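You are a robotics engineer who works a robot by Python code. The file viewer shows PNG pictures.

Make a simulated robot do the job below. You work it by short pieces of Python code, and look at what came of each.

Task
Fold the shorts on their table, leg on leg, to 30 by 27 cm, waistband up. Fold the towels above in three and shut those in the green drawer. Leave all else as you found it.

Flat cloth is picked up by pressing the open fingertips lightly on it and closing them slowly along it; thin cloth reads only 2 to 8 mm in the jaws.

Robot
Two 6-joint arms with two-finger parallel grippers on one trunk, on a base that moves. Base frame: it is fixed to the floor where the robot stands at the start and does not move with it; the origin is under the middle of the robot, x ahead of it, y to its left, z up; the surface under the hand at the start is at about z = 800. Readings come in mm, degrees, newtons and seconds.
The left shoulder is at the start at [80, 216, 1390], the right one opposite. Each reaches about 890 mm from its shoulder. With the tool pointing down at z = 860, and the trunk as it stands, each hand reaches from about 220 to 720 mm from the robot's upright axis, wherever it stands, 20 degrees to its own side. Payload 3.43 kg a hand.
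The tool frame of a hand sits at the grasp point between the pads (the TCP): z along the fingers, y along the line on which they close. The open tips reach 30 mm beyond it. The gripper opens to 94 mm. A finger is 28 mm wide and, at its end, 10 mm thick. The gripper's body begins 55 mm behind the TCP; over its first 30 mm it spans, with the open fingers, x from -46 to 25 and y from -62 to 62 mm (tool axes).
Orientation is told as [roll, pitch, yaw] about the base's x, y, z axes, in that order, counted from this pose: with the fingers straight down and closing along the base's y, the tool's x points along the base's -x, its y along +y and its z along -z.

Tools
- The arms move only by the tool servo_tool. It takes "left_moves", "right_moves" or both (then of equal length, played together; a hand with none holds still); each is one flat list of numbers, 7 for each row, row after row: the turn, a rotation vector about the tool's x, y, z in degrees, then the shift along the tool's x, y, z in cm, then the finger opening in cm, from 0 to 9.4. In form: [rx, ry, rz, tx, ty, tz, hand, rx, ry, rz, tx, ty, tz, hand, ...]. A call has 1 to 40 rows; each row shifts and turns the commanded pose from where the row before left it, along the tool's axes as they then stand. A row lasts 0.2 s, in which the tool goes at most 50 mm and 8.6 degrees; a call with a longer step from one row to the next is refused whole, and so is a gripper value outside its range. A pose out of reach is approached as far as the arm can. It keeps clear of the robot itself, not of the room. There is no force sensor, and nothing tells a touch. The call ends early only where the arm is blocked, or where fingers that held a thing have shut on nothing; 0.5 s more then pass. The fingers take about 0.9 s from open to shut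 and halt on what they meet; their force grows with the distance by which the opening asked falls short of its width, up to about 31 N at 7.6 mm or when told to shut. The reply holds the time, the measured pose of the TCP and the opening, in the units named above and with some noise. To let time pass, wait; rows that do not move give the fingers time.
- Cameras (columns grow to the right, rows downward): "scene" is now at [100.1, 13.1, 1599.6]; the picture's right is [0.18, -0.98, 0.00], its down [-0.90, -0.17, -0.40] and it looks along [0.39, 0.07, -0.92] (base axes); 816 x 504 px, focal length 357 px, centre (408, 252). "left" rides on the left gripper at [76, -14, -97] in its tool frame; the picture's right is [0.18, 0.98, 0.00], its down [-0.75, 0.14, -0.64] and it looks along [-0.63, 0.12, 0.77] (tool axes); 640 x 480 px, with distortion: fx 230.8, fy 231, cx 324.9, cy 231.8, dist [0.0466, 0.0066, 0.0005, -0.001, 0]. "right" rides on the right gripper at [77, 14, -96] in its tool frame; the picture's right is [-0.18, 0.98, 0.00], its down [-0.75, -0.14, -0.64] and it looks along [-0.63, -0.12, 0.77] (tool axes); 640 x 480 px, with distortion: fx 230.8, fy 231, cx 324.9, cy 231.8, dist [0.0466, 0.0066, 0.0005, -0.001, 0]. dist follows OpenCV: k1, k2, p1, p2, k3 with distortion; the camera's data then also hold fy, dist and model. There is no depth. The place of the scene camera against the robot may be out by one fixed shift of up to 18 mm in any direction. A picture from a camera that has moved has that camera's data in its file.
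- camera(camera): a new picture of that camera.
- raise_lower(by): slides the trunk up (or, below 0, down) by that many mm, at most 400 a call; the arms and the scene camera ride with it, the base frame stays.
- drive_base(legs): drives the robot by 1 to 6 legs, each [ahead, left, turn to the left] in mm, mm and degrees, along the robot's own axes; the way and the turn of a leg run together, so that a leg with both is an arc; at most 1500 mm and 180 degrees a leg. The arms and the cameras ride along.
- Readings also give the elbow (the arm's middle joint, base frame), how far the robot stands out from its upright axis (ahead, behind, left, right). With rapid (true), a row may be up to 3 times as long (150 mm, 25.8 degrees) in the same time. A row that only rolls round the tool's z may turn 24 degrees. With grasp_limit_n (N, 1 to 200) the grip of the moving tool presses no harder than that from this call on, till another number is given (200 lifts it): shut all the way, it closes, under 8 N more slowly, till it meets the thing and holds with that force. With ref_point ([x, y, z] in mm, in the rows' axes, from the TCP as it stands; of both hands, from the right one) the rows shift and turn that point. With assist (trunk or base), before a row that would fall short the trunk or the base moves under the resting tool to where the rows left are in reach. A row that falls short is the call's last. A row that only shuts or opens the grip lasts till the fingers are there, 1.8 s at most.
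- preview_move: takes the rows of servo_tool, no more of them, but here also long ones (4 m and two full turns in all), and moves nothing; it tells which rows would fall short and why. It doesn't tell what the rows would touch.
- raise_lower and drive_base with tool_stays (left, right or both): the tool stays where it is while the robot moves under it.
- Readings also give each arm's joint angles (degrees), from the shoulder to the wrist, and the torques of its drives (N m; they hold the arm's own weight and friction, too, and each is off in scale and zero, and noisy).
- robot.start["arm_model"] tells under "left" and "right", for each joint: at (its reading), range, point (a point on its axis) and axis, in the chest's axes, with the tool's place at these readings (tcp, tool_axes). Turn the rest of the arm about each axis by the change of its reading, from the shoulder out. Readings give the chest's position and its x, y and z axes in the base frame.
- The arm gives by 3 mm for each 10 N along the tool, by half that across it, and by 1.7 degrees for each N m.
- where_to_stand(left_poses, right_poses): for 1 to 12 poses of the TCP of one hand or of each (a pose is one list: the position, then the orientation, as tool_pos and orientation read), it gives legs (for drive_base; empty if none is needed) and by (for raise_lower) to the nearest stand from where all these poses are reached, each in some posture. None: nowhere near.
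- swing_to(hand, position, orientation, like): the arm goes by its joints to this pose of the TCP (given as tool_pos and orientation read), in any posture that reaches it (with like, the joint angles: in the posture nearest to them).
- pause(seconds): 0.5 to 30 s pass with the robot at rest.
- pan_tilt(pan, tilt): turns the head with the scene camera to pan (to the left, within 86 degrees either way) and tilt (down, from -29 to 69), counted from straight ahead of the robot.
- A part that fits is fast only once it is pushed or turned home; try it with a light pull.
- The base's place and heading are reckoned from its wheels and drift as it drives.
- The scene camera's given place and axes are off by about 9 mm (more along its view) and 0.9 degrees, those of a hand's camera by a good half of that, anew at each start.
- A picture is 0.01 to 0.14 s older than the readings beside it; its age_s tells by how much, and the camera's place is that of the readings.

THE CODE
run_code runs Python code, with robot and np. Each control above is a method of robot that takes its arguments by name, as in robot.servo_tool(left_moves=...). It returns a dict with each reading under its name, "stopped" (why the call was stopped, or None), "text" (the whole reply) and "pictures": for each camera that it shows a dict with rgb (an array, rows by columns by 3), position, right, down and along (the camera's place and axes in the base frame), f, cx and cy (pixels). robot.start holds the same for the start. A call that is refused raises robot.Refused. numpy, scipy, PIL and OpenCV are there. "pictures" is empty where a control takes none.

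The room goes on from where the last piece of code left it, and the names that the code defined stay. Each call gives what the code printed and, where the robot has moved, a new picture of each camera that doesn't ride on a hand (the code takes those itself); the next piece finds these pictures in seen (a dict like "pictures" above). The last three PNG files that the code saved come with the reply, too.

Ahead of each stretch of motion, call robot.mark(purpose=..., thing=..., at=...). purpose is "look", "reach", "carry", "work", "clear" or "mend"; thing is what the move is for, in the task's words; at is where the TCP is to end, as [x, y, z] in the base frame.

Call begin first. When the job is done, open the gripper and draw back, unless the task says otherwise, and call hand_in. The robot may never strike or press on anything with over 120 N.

Request:
begin()

```text
The code runs in /workdir/runs/start0.
clock: 0.0
left_tool_pos: [446.0, 237.5, 918.4]
left_orientation: [0.0, -0.1, 0.1]
left_opening: 93.9
left_joint angles: [3.4, 3.7, 0.0, 109.9, 0.1, -113.6, -3.4]
left_joint torques: [0.29, 6.67, 0.01, 6.14, 0.06, -0.04, 0.0]
left_elbow: [140.0, 219.0, 1030.0]
right_tool_pos: [537.1, -165.6, 898.6]
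right_orientation: [0.0, 0.1, 0.0]
right_opening: 93.9
right_joint angles: [-6.2, 17.4, 0.0, 88.0, 0.0, -105.5, 6.2]
right_joint torques: [0.93, 14.41, -1.4, 6.12, 0.14, 0.01, 0.14]
right_elbow: [223.0, -200.0, 1055.0]
trunk travel left (down, up): [-721.0, 119.0]
robot x, y, heading: [-2.2, 0.3, -0.1]
stands out: [580.0, 330.0, 300.0, 300.0]
chest position: [0.3, 0.0, 1389.4]
chest axes: [[1.0, 0.0, -0.0002], [0.0, 1.0, 0.0], [0.0002, 0.0, 1.0]]
head pan, tilt: [10.6, 66.6]
at 0 s; pictures: scene
```

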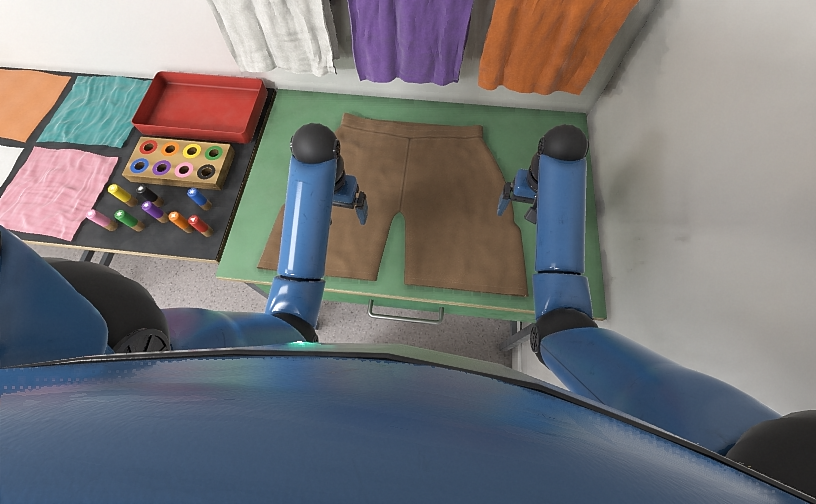

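```python
import numpy as np, cv2, json
from PIL import Image
print({k:v for k,v in robot.start.items() if k not in ('pictures',)})
def save(p,name,s=1):
    im=Image.fromarray(p['rgb'])
    if s!=1: im=im.resize((int(im.width*s),int(im.height*s)),Image.LANCZOS)
    im.save(name)
P0=robot.start['pictures']['scene']
print({k:v for k,v in P0.items() if k!='rgb'})
save(P0,'s0.png',2)
L=robot.camera(camera='left'); R=robot.camera(camera='right')
pl=L['pictures']['left']; pr=R['pictures']['right']
print({k:v for k,v in pl.items() if k!='rgb'})
print({k:v for k,v in pr.items() if k!='rgb'})
save(pl,'l0.png',1.5); save(pr,'r0.png',1.5)
```

```text
{'stopped': None, 'text': 'clock: 0.0\nleft_tool_pos: [446.0, 237.5, 918.4]\nleft_orientation: [0.0, -0.1, 0.1]\nleft_opening: 93.9\nleft_joint angles: [3.4, 3.7, 0.0, 109.9, 0.1, -113.6, -3.4]\nleft_joint torques: [0.29, 6.67, 0.01, 6.14, 0.06, -0.04, 0.0]\nleft_elbow: [140.0, 219.0, 1030.0]\nright_tool_pos: [537.1, -165.6, 898.6]\nright_orientation: [0.0, 0.1, 0.0]\nright_opening: 93.9\nright_joint angles: [-6.2, 17.4, 0.0, 88.0, 0.0, -105.5, 6.2]\nright_joint torques: [0.93, 14.41, -1.4, 6.12, 0.14, 0.01, 0.14]\nright_elbow: [223.0, -200.0, 1055.0]\ntrunk travel left (down, up): [-721.0, 119.0]\nrobot x, y, heading: [-2.2, 0.3, -0.1]\nstands out: [580.0, 330.0, 300.0, 300.0]\nchest position: [0.3, 0.0, 1389.4]\nchest axes: [[1.0, 0.0, -0.0002], [0.0, 1.0, 0.0], [0.0002, 0.0, 1.0]]\nhead pan, tilt: [10.6, 66.6]', 'clock': 0.0, 'left_tool_pos': [446.0, 237.5, 918.4], 'left_orientation': [0.0, -0.1, 0.1], 'left_opening': 93.9, 'left_joint angles': [3.4, 3.7, 0.0, 109.9, 0.1, -113.6, -3.4], 'left_joint torques': [0.29, 6.67, 0.01, 6.14, 0.06, -0.04, 0.0], 'left_elbow': [140.0, 219.0, 1030.0], 'right_tool_pos': [537.1, -165.6, 898.6],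 'right_orientation': [0.0, 0.1, 0.0], 'right_opening': 93.9, 'right_joint angles': [-6.2, 17.4, 0.0, 88.0, 0.0, -105.5, 6.2], 'right_joint torques': [0.93, 14.41, -1.4, 6.12, 0.14, 0.01, 0.14], 'right_elbow': [223.0, -200.0, 1055.0], 'trunk travel left (down, up)': [-721.0, 119.0], 'robot x, y, heading': [-2.2, 0.3, -0.1], 'stands out': [580.0, 330.0, 300.0, 300.0], 'chest position': [0.3, 0.0, 1389.4], 'chest axes': [[1.0, 0.0, -0.0002], [0.0, 1.0, 0.0], [0.0002, 0.0, 1.0]], 'head pan, tilt': [10.6, 66.6], 'arm_model': {'left': {'at': [3.44, 3.72, 0.0, 109.91, 0.05, -113.57, -3.35], 'range': [[-107.0, 107.0], [-66.0, 124.0], [0.0, 0.0], [2.0, 147.0], [-164.0, 164.0], [-115.0, 115.0], [-172.0, 172.0]], 'point': [[79.7, 215.6, 102.1], [79.7, 215.6, 0.2], [86.8, 216.0, -108.3], [140.1, 219.2, -359.0], [247.9, 225.7, -352.2], [445.3, 237.6, -265.6], [445.4, 237.6, -335.6]], 'axis': [[-0.0002, 0.0, 1.0], [0.06, -0.9982, 0.0], [0.0, 0.0, 0.0], [0.06, -0.9982, 0.0], [-0.9144, -0.055, -0.4011], [0.0597, -0.9982, 0.0008], [-0.0014, 0.0008, 1.0]], 'slides': [False, False, False, False, False, False, False], 'tcp': [445.6, 237.5, -470.6], 'tool_axes': [[-1.0, -0.0012, -0.0014], [-0.0012, 1.0, -0.0008], [0.0014, -0.0008, -1.0]]}, 'right': {'at': [-6.24, 17.43, 0.0, 88.04, 0.02, -105.53, 6.23], 'range': [[-107.0, 107.0], [-66.0, 124.0], [0.0, 0.0], [2.0, 147.0], [-164.0, 164.0], [-115.0, 115.0], [-172.0, 172.0]], 'point': [[79.7, -215.7, 102.1], [79.7, -215.7, 0.2], [112.1, -212.1, -103.5], [222.8, -200.0, -334.5], [330.0, -188.3, -343.0], [536.8, -165.6, -285.3], [536.8, -165.6, -355.3]], 'axis': [[0.0002, 0.0, -1.0], [0.1088, -0.9941, 0.0], [0.0, 0.0, 0.0], [0.1088, -0.9941, 0.0], [0.958, 0.1048, 0.267], [0.1089, -0.9941, -0.0003], [-0.0009, 0.0002, -1.0]], 'slides': [False, False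, False, False, False, False, False], 'tcp': [536.7, -165.6, -490.3], 'tool_axes': [[-1.0, -0.0004, 0.0009], [-0.0004, 1.0, 0.0002], [-0.0009, 0.0002, -1.0]]}}}
{'position': array([ 100.1,   13.1, 1599.6]), 'right': array([ 0.1845, -0.9828,  0.    ]), 'down': array([-0.9018, -0.1693, -0.3976]), 'along': array([ 0.3907,  0.0734, -0.9176]), 'f': 356.6, 'cx': 408.0, 'cy': 252.0, 'age_s': 0.04}
{'position': array([ 369.5,  223.2, 1015.4]), 'right': array([-0.1855,  0.9827, -0.0025]), 'down': array([0.7537, 0.1438, 0.6412]), 'along': array([ 0.6305,  0.117 , -0.7673]), 'f': 230.8, 'cx': 324.9, 'cy': 231.8, 'fy': 231.0, 'dist': array([ 0.0466,  0.0066,  0.0005, -0.001 ,  0.    ]), 'model': 'radial', 'age_s': 0.023}
{'position': array([ 460.3, -151.2,  995.2]), 'right': array([ 0.1836,  0.983 , -0.0023]), 'down': array([ 0.7555, -0.1396,  0.6401]), 'along': array([ 0.6289, -0.1193, -0.7682]), 'f': 230.8, 'cx': 324.9, 'cy': 231.8, 'fy': 231.0, 'dist': array([ 0.0466,  0.0066,  0.0005, -0.001 ,  0.    ]), 'model': 'radial', 'age_s': 0.015}
at 0 s; pictures: s0.png, l0.png, r0.png
```

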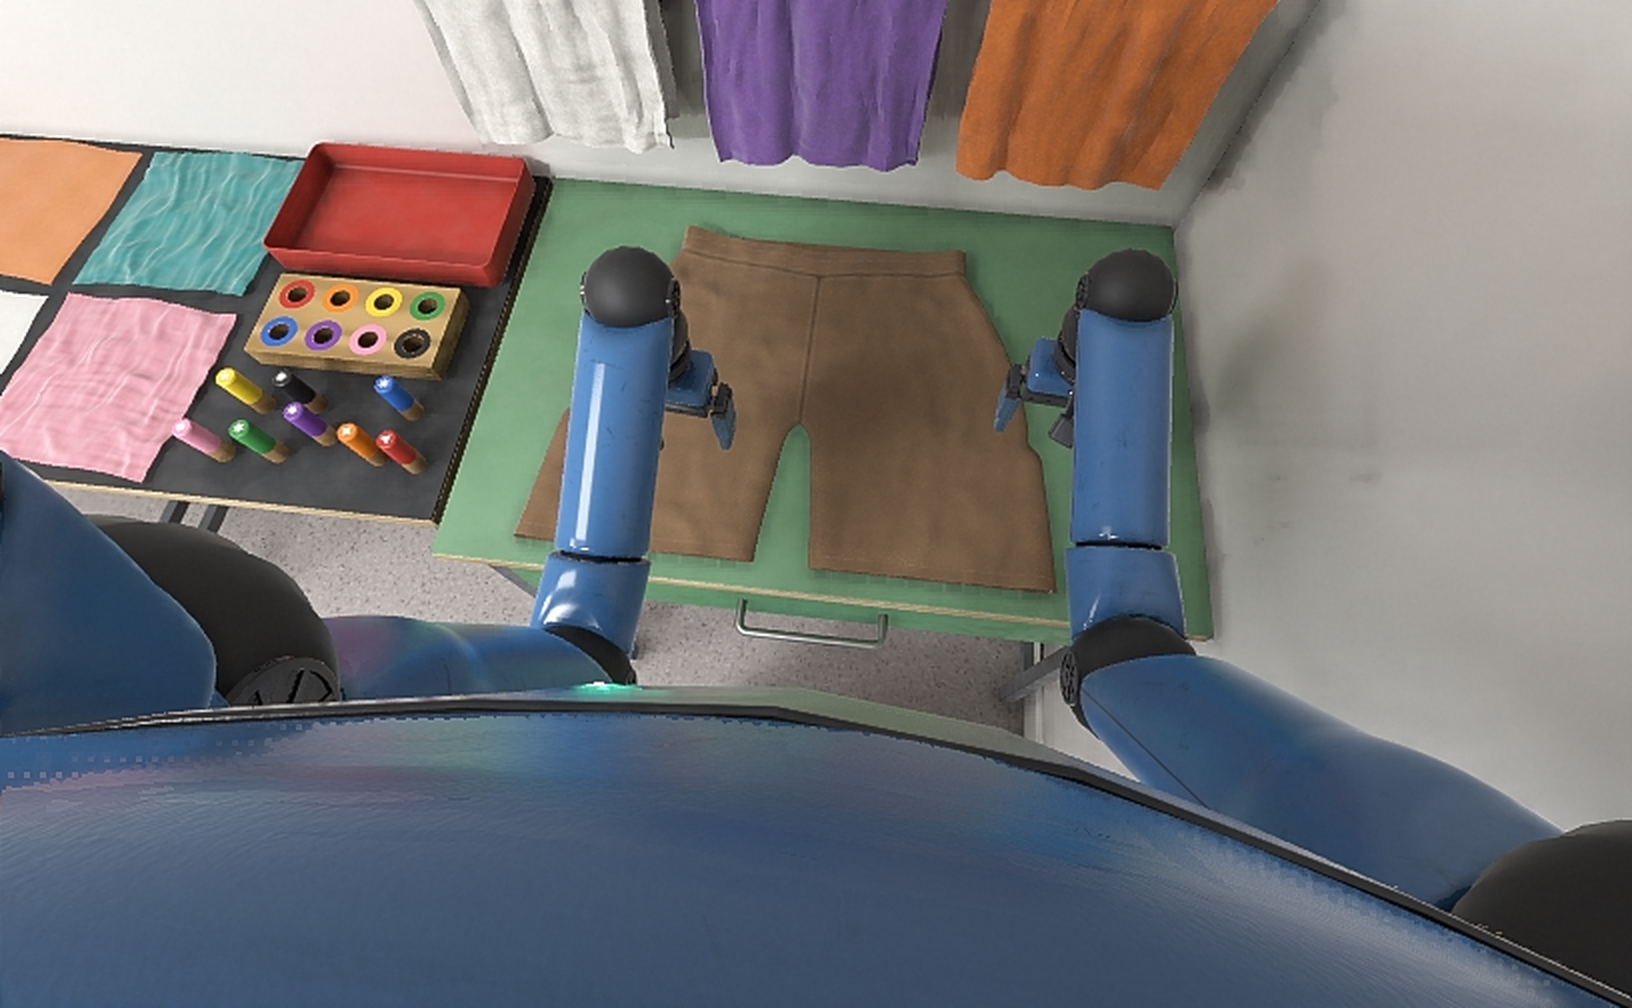

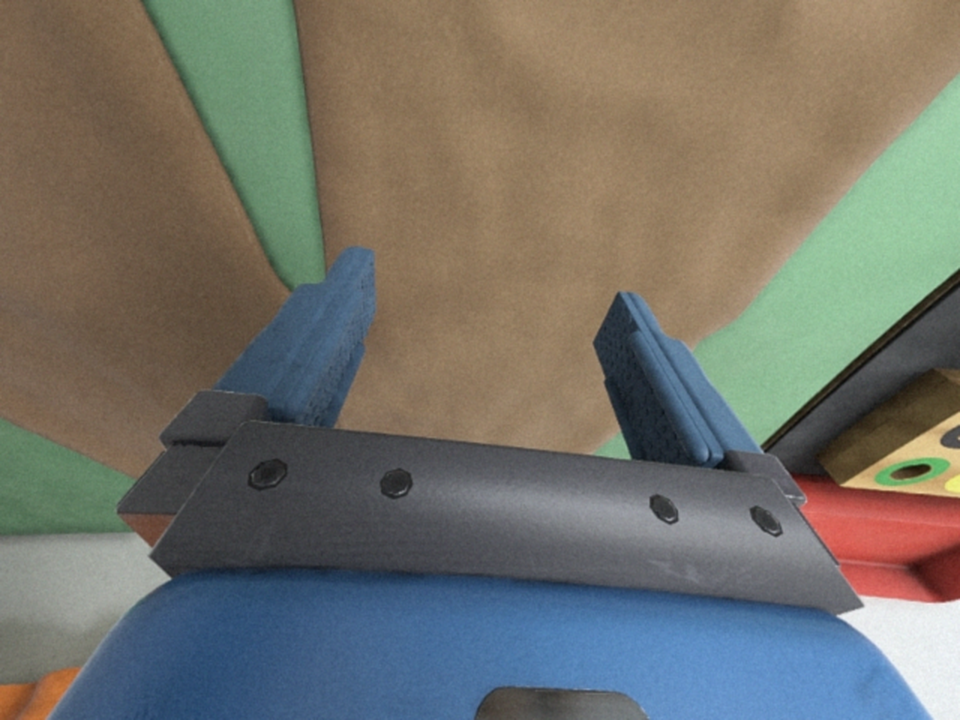

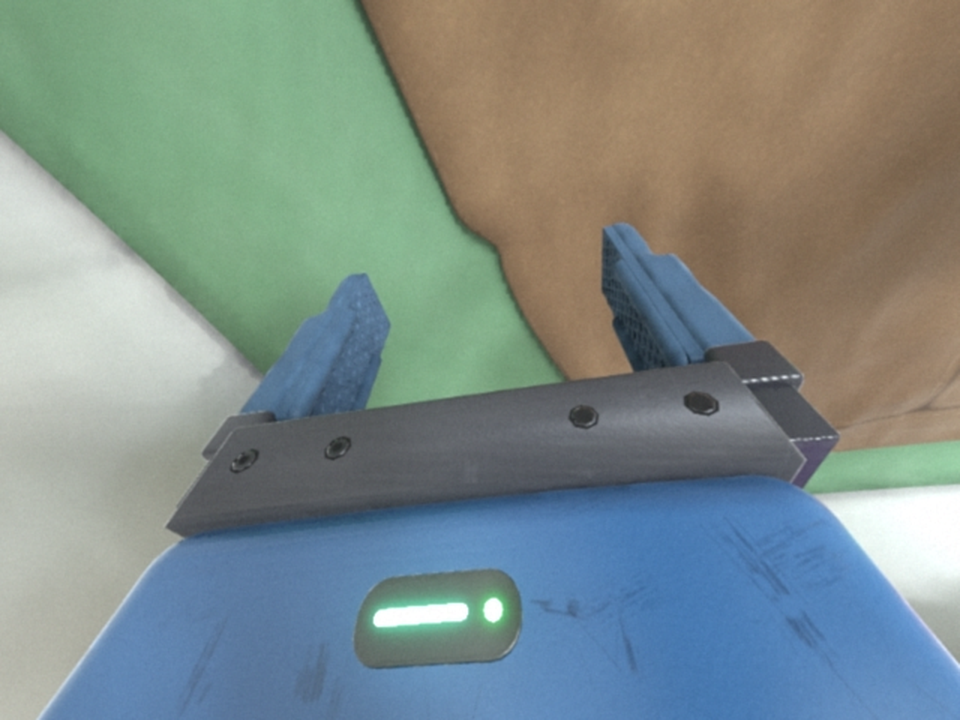

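```python
robot.mark(purpose="look", thing="towels above the table", at=[446,237,918])
r=robot.pan_tilt(pan=5,tilt=25)
print(r['text']); 
P1=r['pictures'].get('scene') or robot.camera(camera='scene')['pictures']['scene']
print({k:v for k,v in P1.items() if k!='rgb'})
save(P1,'s1.png',2)
```

```text
clock: 1.5
left_tool_pos: [446.0, 237.5, 918.4]
left_orientation: [0.0, -0.1, 0.1]
left_opening: 93.9
left_joint angles: [3.4, 3.7, 0.0, 109.9, 0.1, -113.6, -3.4]
left_joint torques: [0.31, 6.72, -0.08, 6.13, 0.13, -0.05, -0.03]
left_elbow: [140.0, 219.0, 1030.0]
right_tool_pos: [537.1, -165.6, 898.6]
right_orientation: [0.0, 0.1, 0.0]
right_opening: 93.9
right_joint angles: [-6.2, 17.4, 0.0, 88.0, 0.0, -105.5, 6.2]
right_joint torques: [0.87, 14.46, -1.4, 6.14, 0.13, 0.02, 0.14]
right_elbow: [223.0, -200.0, 1055.0]
trunk travel left (down, up): [-721.0, 119.0]
robot x, y, heading: [-2.2, 0.3, -0.1]
stands out: [580.0, 330.0, 300.0, 300.0]
chest position: [0.3, 0.0, 1389.4]
chest axes: [[1.0, 0.0, -0.0002], [0.0, 1.0, 0.0], [0.0002, 0.0, 1.0]]
head pan, tilt: [5.1, 25.1]
{'position': array([ 149.9,   10.6, 1672. ]), 'right': array([ 0.0885, -0.9961,  0.    ]), 'down': array([-0.4222, -0.0375, -0.9057]), 'along': array([ 0.9022,  0.0802, -0.4239]), 'f': 356.6, 'cx': 408.0, 'cy': 252.0, 'age_s': 0.047}
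at 1 s; pictures: scene, s1.png
```

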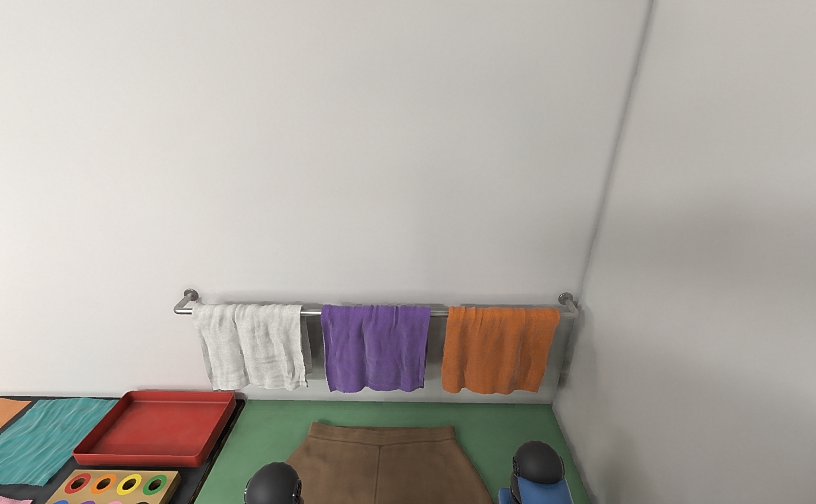

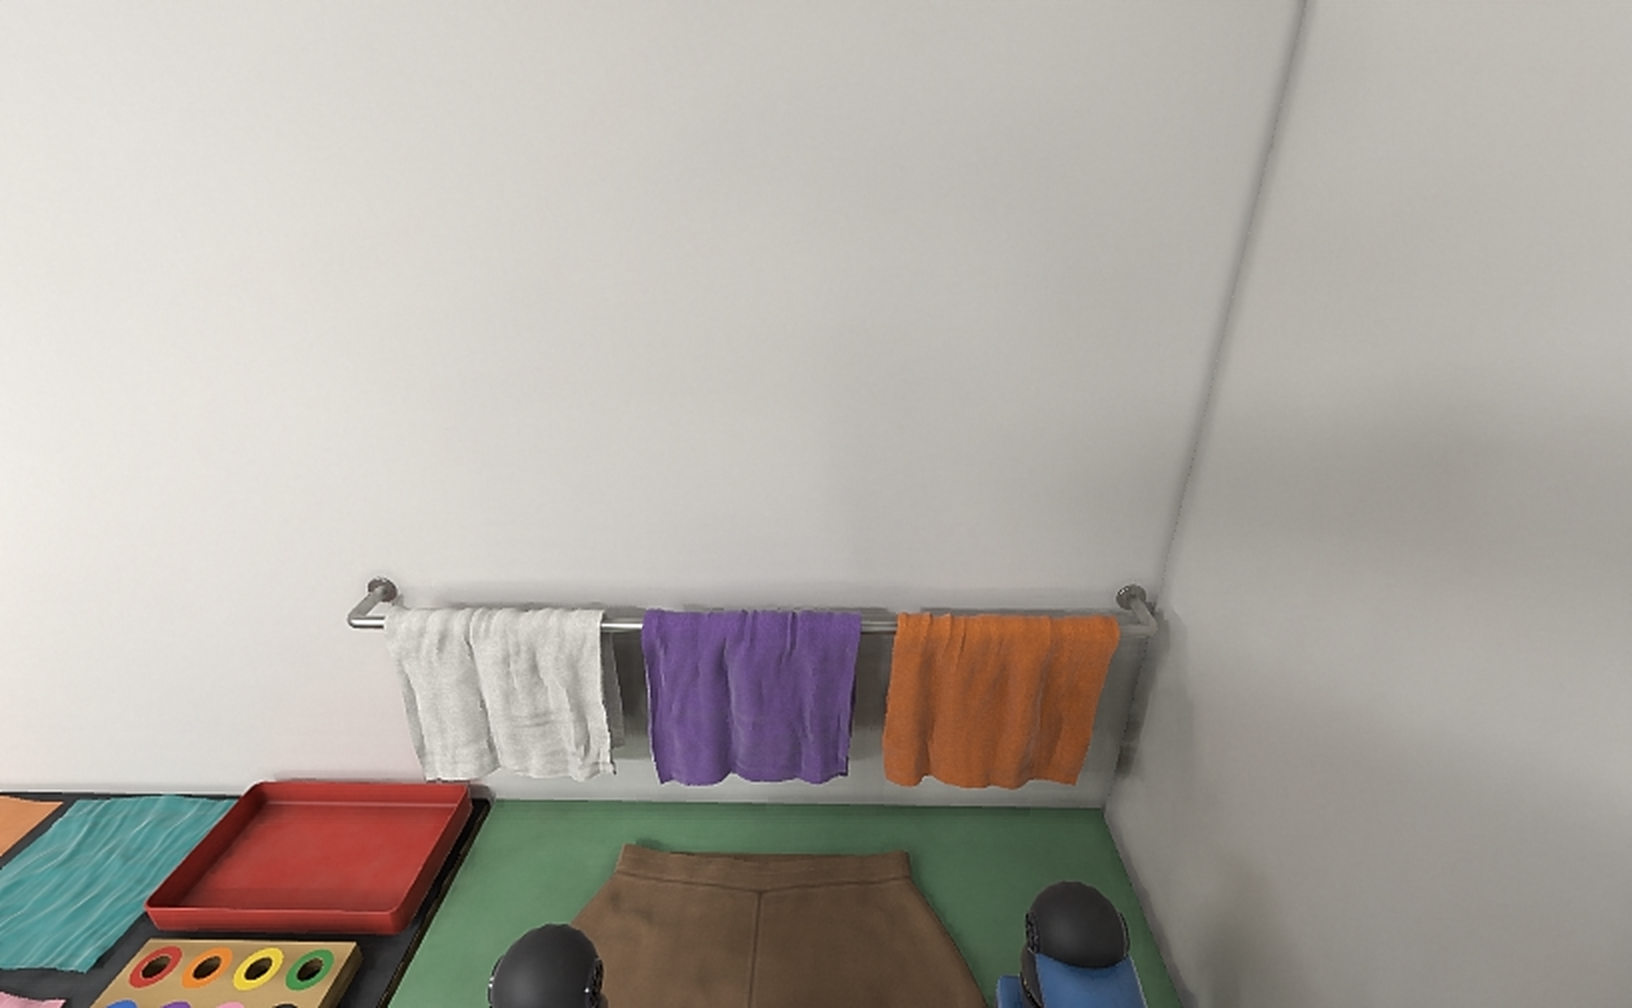

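```python
def ray(p,u,v):
    if 'dist' in p and p.get('dist') is not None:
        K=np.array([[p['f'],0,p['cx']],[0,p.get('fy',p['f']),p['cy']],[0,0,1]])
        x,y=cv2.undistortPoints(np.array([[[u,v]]],dtype=float),K,np.array(p['dist']))[0,0]
    else:
        x=(u-p['cx'])/p['f']; y=(v-p['cy'])/p['f']
    d=np.array(p['along'])+x*np.array(p['right'])+y*np.array(p['down'])
    return np.array(p['position'],float), d/np.linalg.norm(d)
def onz(p,u,v,z=800):
    o,d=ray(p,u,v); return o+d*(z-o[2])/d[2]
def onx(p,u,v,x):
    o,d=ray(p,u,v); return o+d*(x-o[0])/d[0]
def proj(p,X):
    X=np.atleast_2d(np.array(X,float))-np.array(p['position'])
    c=np.stack([X@np.array(p['right']),X@np.array(p['down']),X@np.array(p['along'])],1)
    x=c[:,0]/c[:,2]; y=c[:,1]/c[:,2]
    if p.get('dist') is not None:
        k1,k2,p1,p2,k3=p['dist']; r2=x*x+y*y; k=1+k1*r2+k2*r2*r2+k3*r2**3
        x,y=x*k+2*p1*x*y+p2*(r2+2*x*x), y*k+p1*(r2+2*y*y)+2*p2*x*y
    return np.stack([p['cx']+p['f']*x,p['cy']+p.get('fy',p['f'])*y],1)
def tri(obs):
    A=np.zeros((3,3));b=np.zeros(3)
    for p,u,v in obs:
        o,d=ray(p,u,v);M=np.eye(3)-np.outer(d,d);A+=M;b+=M@o
    X=np.linalg.solve(A,b)
    return X,[np.round(proj(p,X)[0]-[u,v],1) for p,u,v in obs]
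def top(p,z=800,xr=(250,950),yr=(-450,650),s=1.3,grid=True):
    W=int((yr[1]-yr[0])*s);H=int((xr[1]-xr[0])*s)
    jj,ii=np.meshgrid(np.arange(W),np.arange(H))
    X=np.stack([xr[1]-ii/s,yr[1]-jj/s,np.full(ii.shape,float(z))],-1).reshape(-1,3)
    uv=proj(p,X).reshape(H,W,2).astype(np.float32)
    behind=((X-np.array(p['position']))@np.array(p['along'])).reshape(H,W)<=20
    uv[behind]=-1
    im=cv2.remap(np.ascontiguousarray(p['rgb']),uv[...,0],uv[...,1],cv2.INTER_CUBIC)
    if grid:
        ov=im.copy()
        for x in range(int(np.ceil(xr[0]/50))*50,xr[1]+1,50):
            i=int((xr[1]-x)*s);cv2.line(ov,(0,i),(W,i),(255,255,0) if x%100==0 else (255,255,255),1)
        for y in range(int(np.ceil(yr[0]/50))*50,yr[1]+1,50):
            j=int((yr[1]-y)*s);cv2.line(ov,(j,0),(j,H),(255,255,0) if y%100==0 else (255,255,255),1)
        im=cv2.addWeighted(ov,0.3,im,0.7,0)
        for x in range(int(np.ceil(xr[0]/100))*100,xr[1]+1,100):
            cv2.putText(im,str(x),(2,int((xr[1]-x)*s)-2),0,0.45,(255,0,0),1)
        for y in range(int(np.ceil(yr[0]/100))*100,yr[1]+1,100):
            cv2.putText(im,str(y),(int((yr[1]-y)*s)+2,12),0,0.45,(255,0,0),1)
    return im
def sv(im,name): Image.fromarray(im).save(name)
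sv(top(P0),'t0.png'); sv(top(P1),'t1.png')
pts={'waistL':((689,226),(624,845)),'waistR':((964,251),(907,851)),'tableBR':((1173,227),(1103,809)),'tableBL':((553,180),(495,800)),'seamtop':((818,276),(760,892)),
'purpL':((721,163),(660,784)),'purpR':((918,164),(847,774)),'orL':((958,172),(885,778)),'orR':((1161,189),(1077,784)),'whR':((672,148),(615,773)),'whL':((482,143),(427,779))}
for k,(a,b) in pts.items():
    print(k,tri([(P0,a[0]/2,a[1]/2),(P1,b[0]/2,b[1]/2)]),onz(P0,a[0]/2,a[1]/2).round(),onz(P1,b[0]/2,b[1]/2).round())
```

```text
waistL (array([806.75986052, 328.85711789, 839.96111271]), [array([-0.9, -0.1]), array([0.9, 0. ])]) [844. 343. 800.] [838. 347. 800.]
waistR (array([821.26510533, -52.97154685, 852.01142148]), [array([-0.7, -0.1]), array([0.7, 0.1])]) [871. -59. 800.] [864. -55. 800.]
tableBR (array([ 906.91816018, -327.23113102,  860.83262968]), [array([-0.5, -0.1]), array([0.4, 0.1])]) [ 973. -357.  800.] [ 964. -351.  800.]
tableBL (array([926.23491575, 590.82732392, 768.29908675]), [array([0.2, 0. ]), array([-0.2, -0. ])]) [895. 569. 800.] [899. 570. 800.]
seamtop (array([758.7027824 , 135.43419639, 833.49564564]), [array([-0.5, -0.1]), array([0.5, 0. ])]) [787. 139. 800.] [783. 142. 800.]
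purpL (array([823.65646067, 274.39769618, 939.54042598]), [array([-1. , -0.1]), array([0.9, 0.1])]) [976. 327. 800.] [952. 328. 800.]
purpR (array([830.25164197,  28.04397535, 972.42530404]), [array([-1.3, -0.3]), array([1.3, 0.2])]) [1030.   28.  800.] [999.  36. 800.]
orL (array([836.20722198, -21.04813905, 963.71644584]), [array([-1.5, -0.4]), array([1.4, 0.3])]) [1025.  -34.  800.] [996. -24. 800.]
orR (array([ 822.64304737, -253.604903  ,  989.49500956]), [array([-1.1, -0.2]), array([1. , 0.2])]) [1047. -340.  800.] [1010. -324.  800.]
whR (array([832.97759272, 339.29305079, 943.76655953]), [array([-0.5, -0. ]), array([0.4, 0. ])]) [994. 409. 800.] [968. 406. 800.]
whL (array([824.66337775, 604.08675876, 917.29505421]), [array([-0.4, -0. ]), array([ 0.4, -0. ])]) [949. 704. 800.] [929. 698. 800.]
at 1 s; pictures: t0.png, t1.png
```

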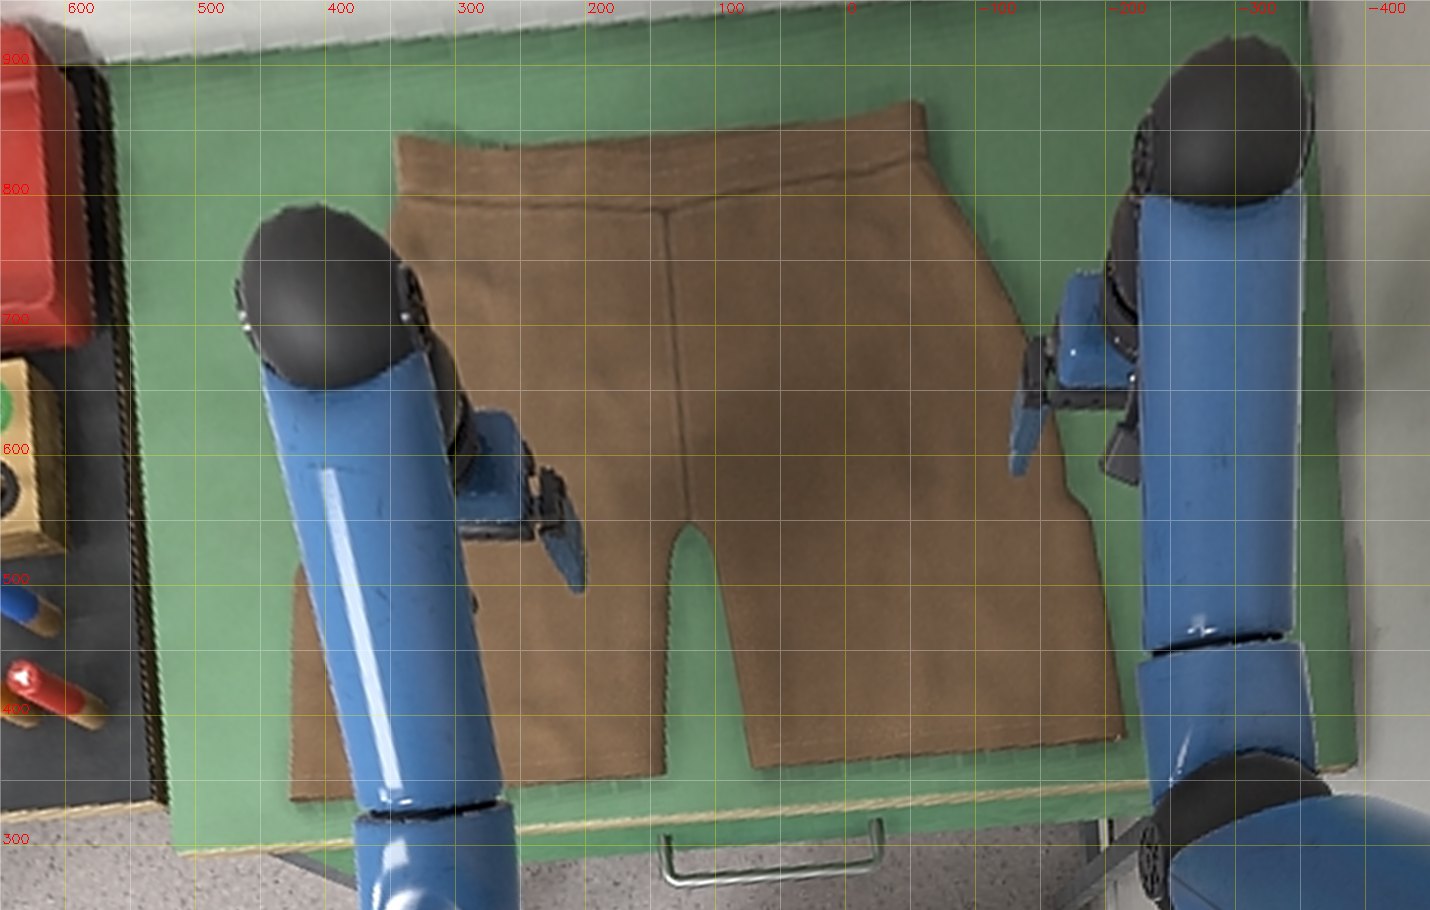

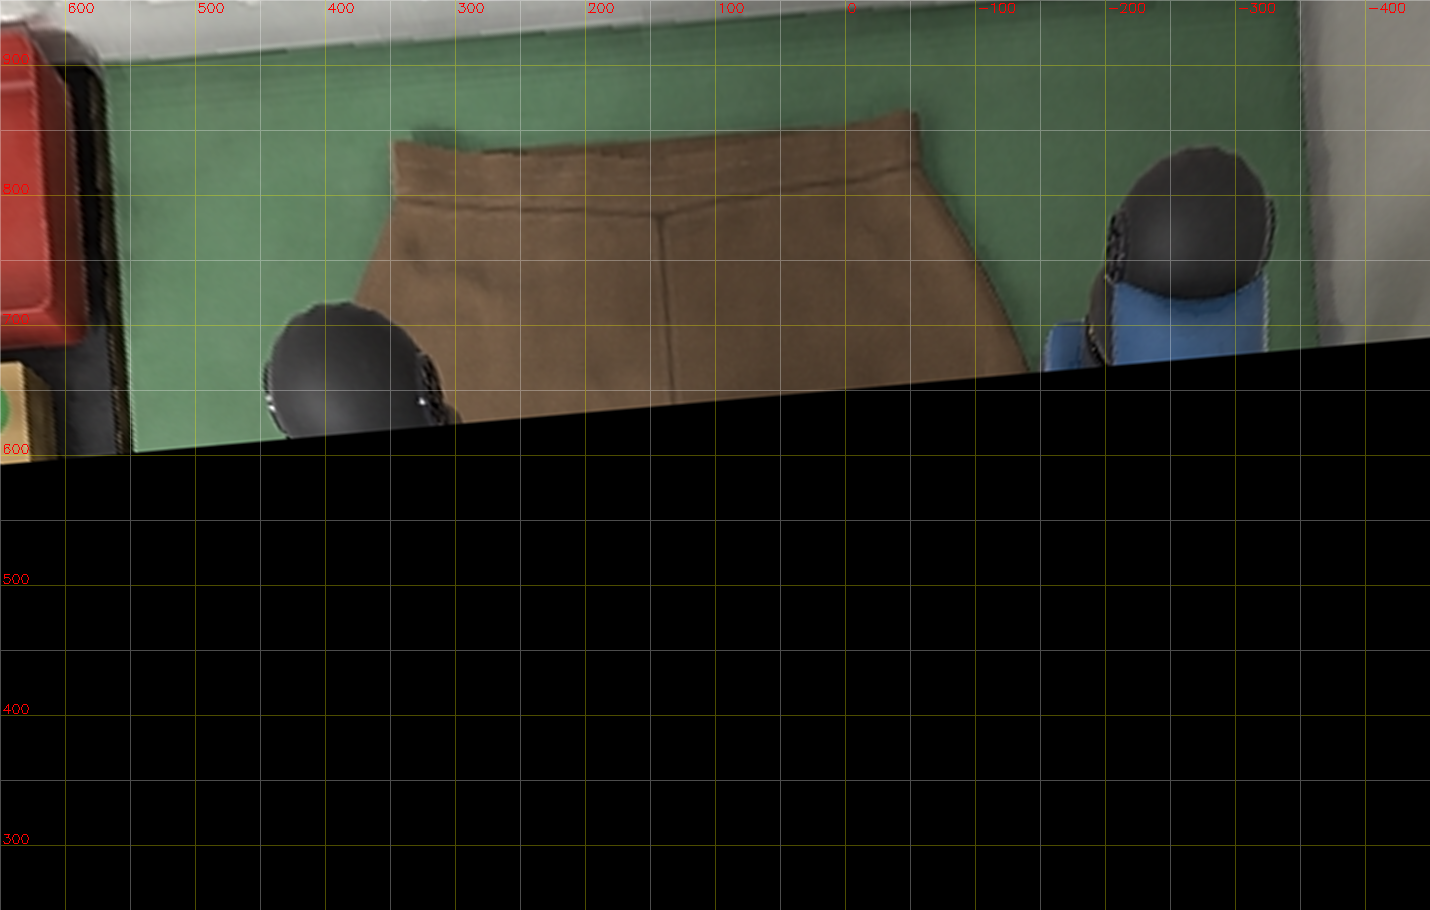

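```python
a=top(pl,xr=(330,950),yr=(-350,600),s=1.3); b=top(pr,xr=(330,950),yr=(-450,500),s=1.3)
sv(a,'tl.png'); sv(b,'tr.png')
def crop(p,box,s,name=None):
    im=Image.fromarray(p['rgb']).crop(box); im=im.resize((int(im.width*s),int(im.height*s)),Image.BICUBIC)
    if name: im.save(name)
    return im
crop(P0,(200,240,620,380),4,'c0.png')
```

```text
at 1 s; pictures: tl.png, tr.png, c0.png
```

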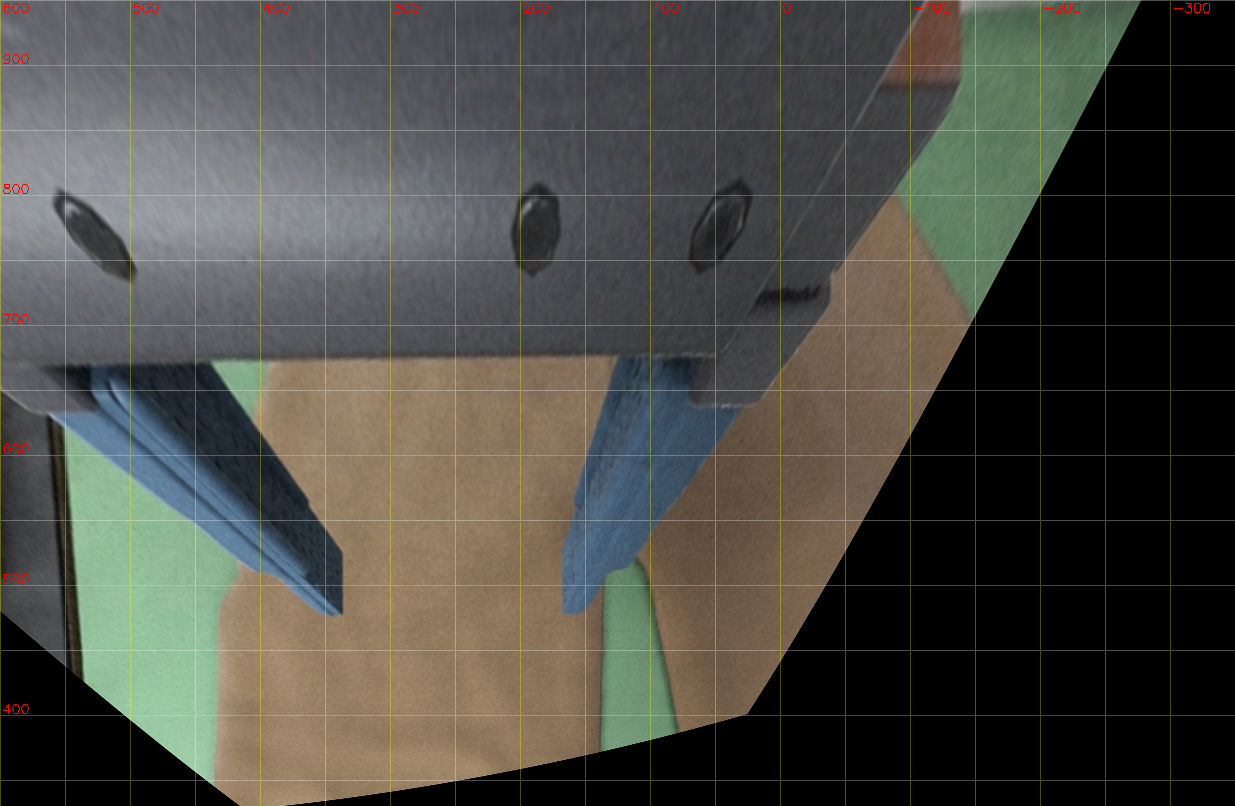

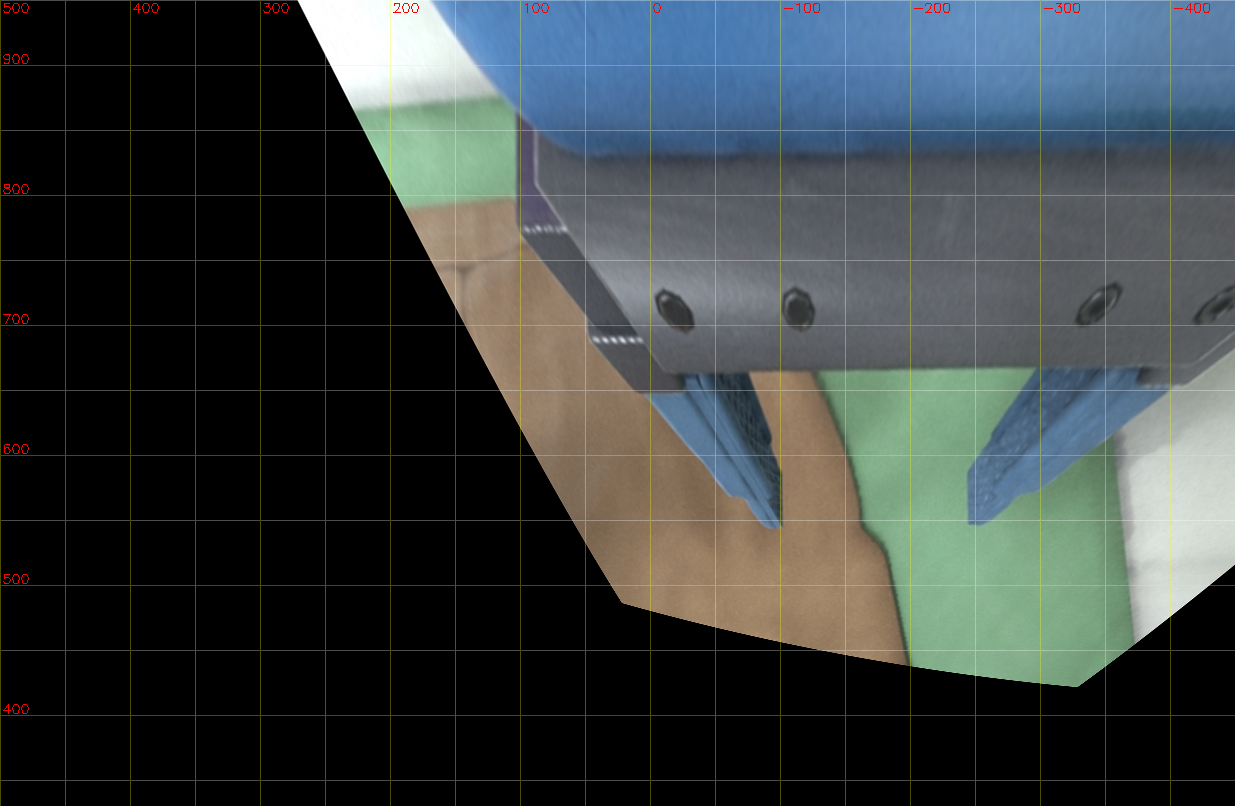

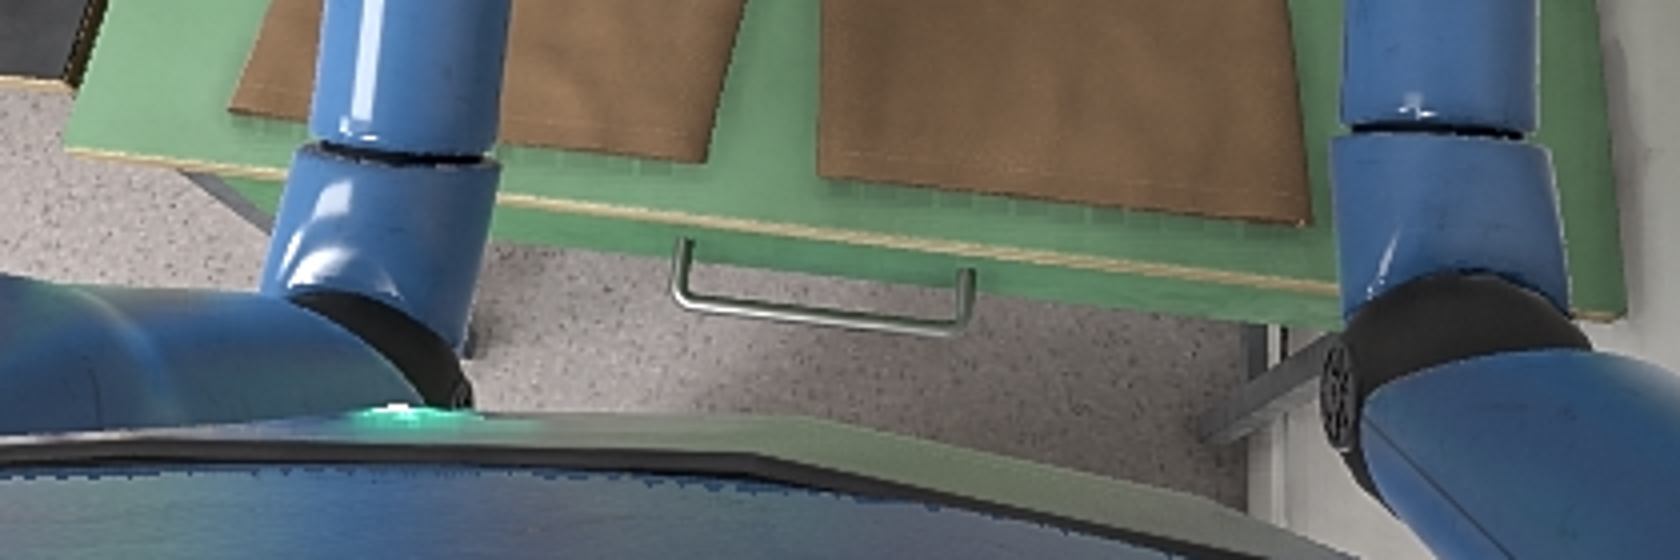

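```python
from scipy.spatial.transform import Rotation as Rot
R0=np.diag([-1.,1,-1])
def ori2R(o): return Rot.from_euler('xyz',o,degrees=True).as_matrix()@R0
def R2ori(R): return Rot.from_matrix(R@R0.T).as_euler('xyz',degrees=True)
def tips(st,h):
    R=ori2R(st[h+'_orientation']);p=np.array(st[h+'_tool_pos']);w=st[h+'_opening']/2
    return np.array([p+R@np.array([x,s*(w+t),30]) for s in(-1,1) for (x,t) in((-14,0),(14,0),(14,10),(-14,10))])
def overlay(p,pts,box,s):
    im=np.array(crop(p,box,s))
    for u,v in proj(p,pts):
        cv2.circle(im,(int((u-box[0])*s),int((v-box[1])*s)),3,(255,0,0),-1)
    return im
S0=robot.start
a=overlay(P0,tips(S0,'left'),(320,160,400,240),10); b=overlay(P0,tips(S0,'right'),(475,155,555,235),10)
sv(np.hstack([a,b]),'o0.png')
sv(overlay(pl,tips(S0,'left'),(150,130,520,330),4),'o1.png')
sv(overlay(pr,tips(S0,'right'),(150,130,520,330),4),'o2.png')
print(proj(P0,tips(S0,'left')),proj(P0,tips(S0,'right')))
```

```text
[[360.23507006 220.17227456]
 [357.28597103 231.06945924]
 [361.65137468 231.80298521]
 [364.54407548 220.88603936]
 [320.149484   213.53230141]
 [316.68090121 224.24652238]
 [312.39730357 223.5267424 ]
 [315.92015092 212.83173392]] [[538.96152096 218.58775817]
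 [538.46891313 229.11992939]
 [542.86669476 229.83684097]
 [543.30151436 219.28586064]
 [498.58016217 212.09228143]
 [497.55486515 222.45025884]
 [493.23784927 221.74651343]
 [494.31883284 211.40683235]]
at 1 s; pictures: o0.png, o1.png, o2.png
```

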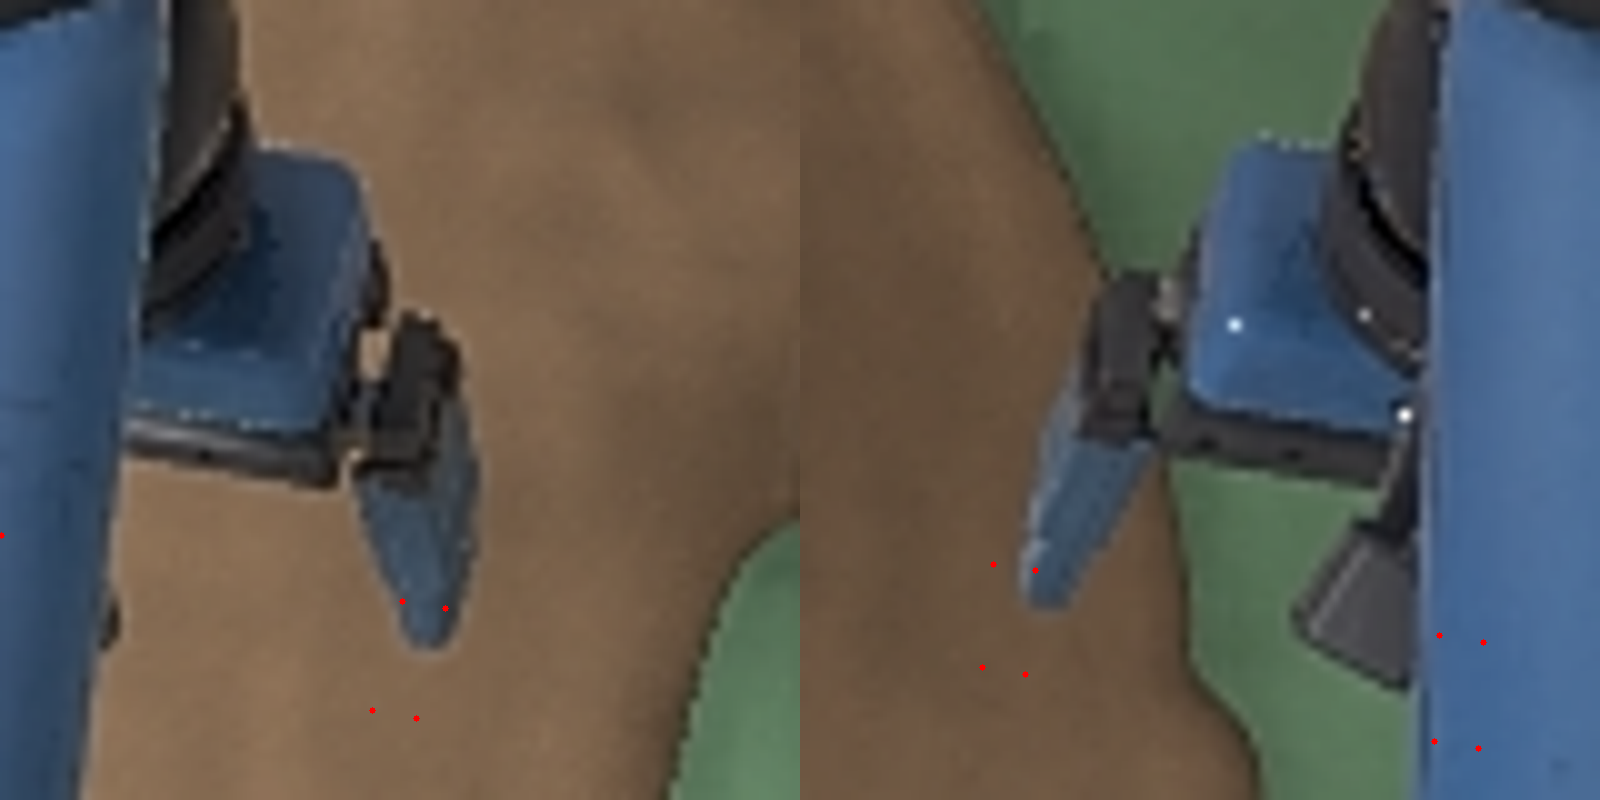

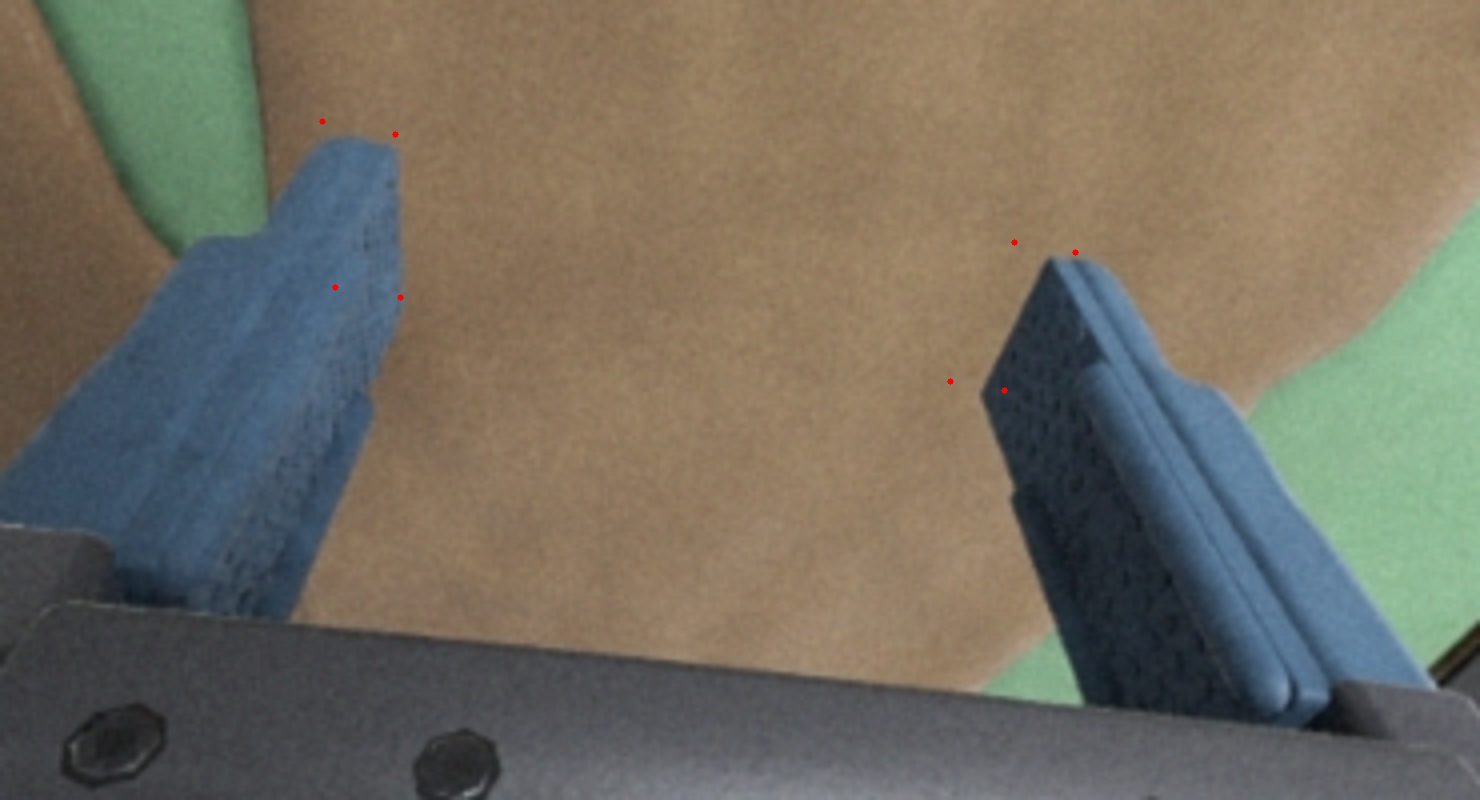

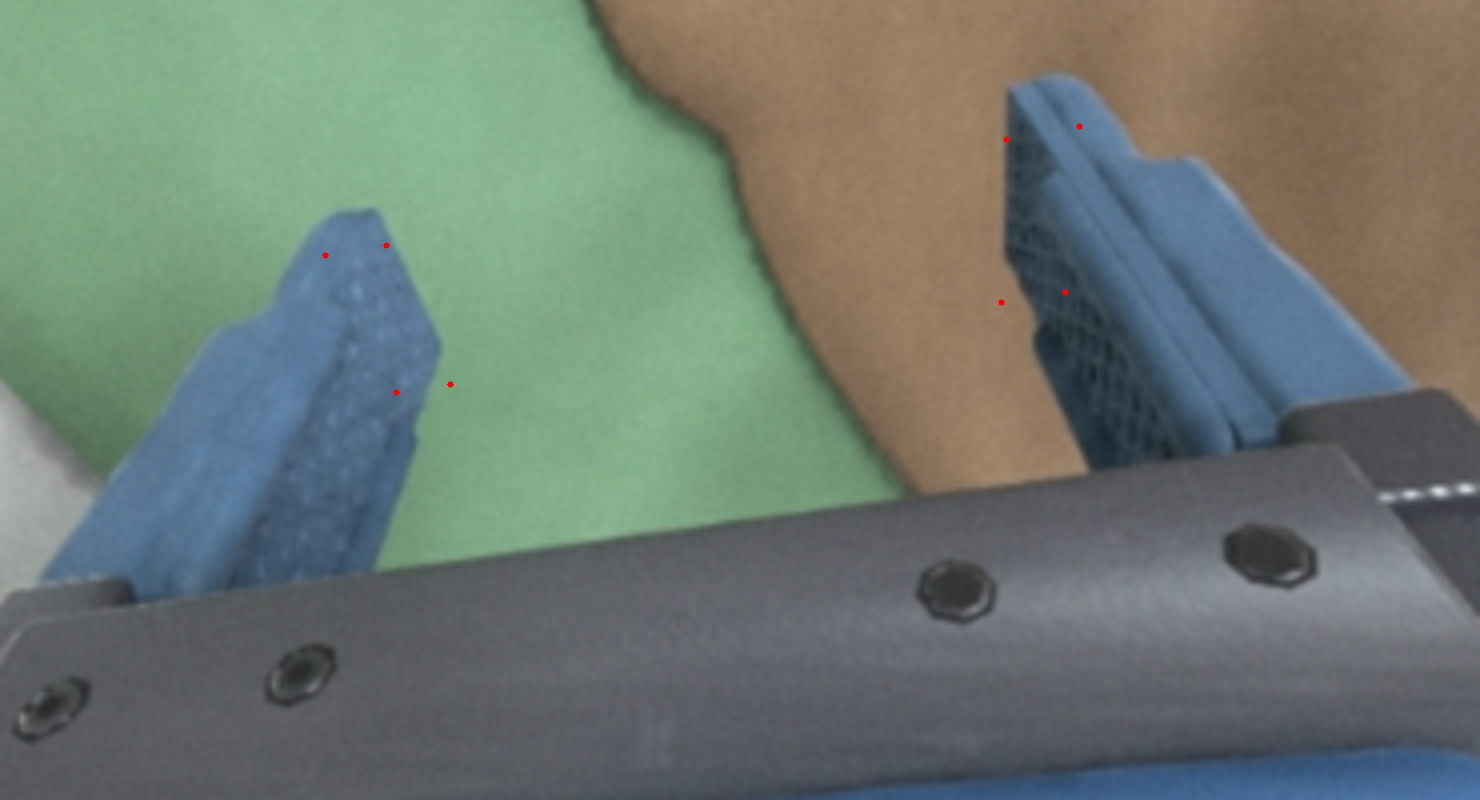

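```python
def gridcrop(p,box,s,step=10):
    im=np.array(crop(p,box,s)).copy()
    for u in range(int(np.ceil(box[0]/step))*step,box[2],step):
        x=int((u-box[0])*s); cv2.line(im,(x,0),(x,8),(255,255,0),1); cv2.putText(im,str(u),(x-12,20),0,0.4,(255,255,0),1)
    for v in range(int(np.ceil(box[1]/step))*step,box[3],step):
        y=int((v-box[1])*s); cv2.line(im,(0,y),(8,y),(255,255,0),1); cv2.putText(im,str(v),(10,y+4),0,0.4,(255,255,0),1)
    return im
sv(gridcrop(P0,(320,95,600,305),5),'a.png')
sv(gridcrop(pr,(480,220,640,360),7),'b.png')
sv(gridcrop(P1,(220,385,580,504),4.5),'c.png')
```

```text
at 1 s; pictures: a.png, b.png, c.png
```

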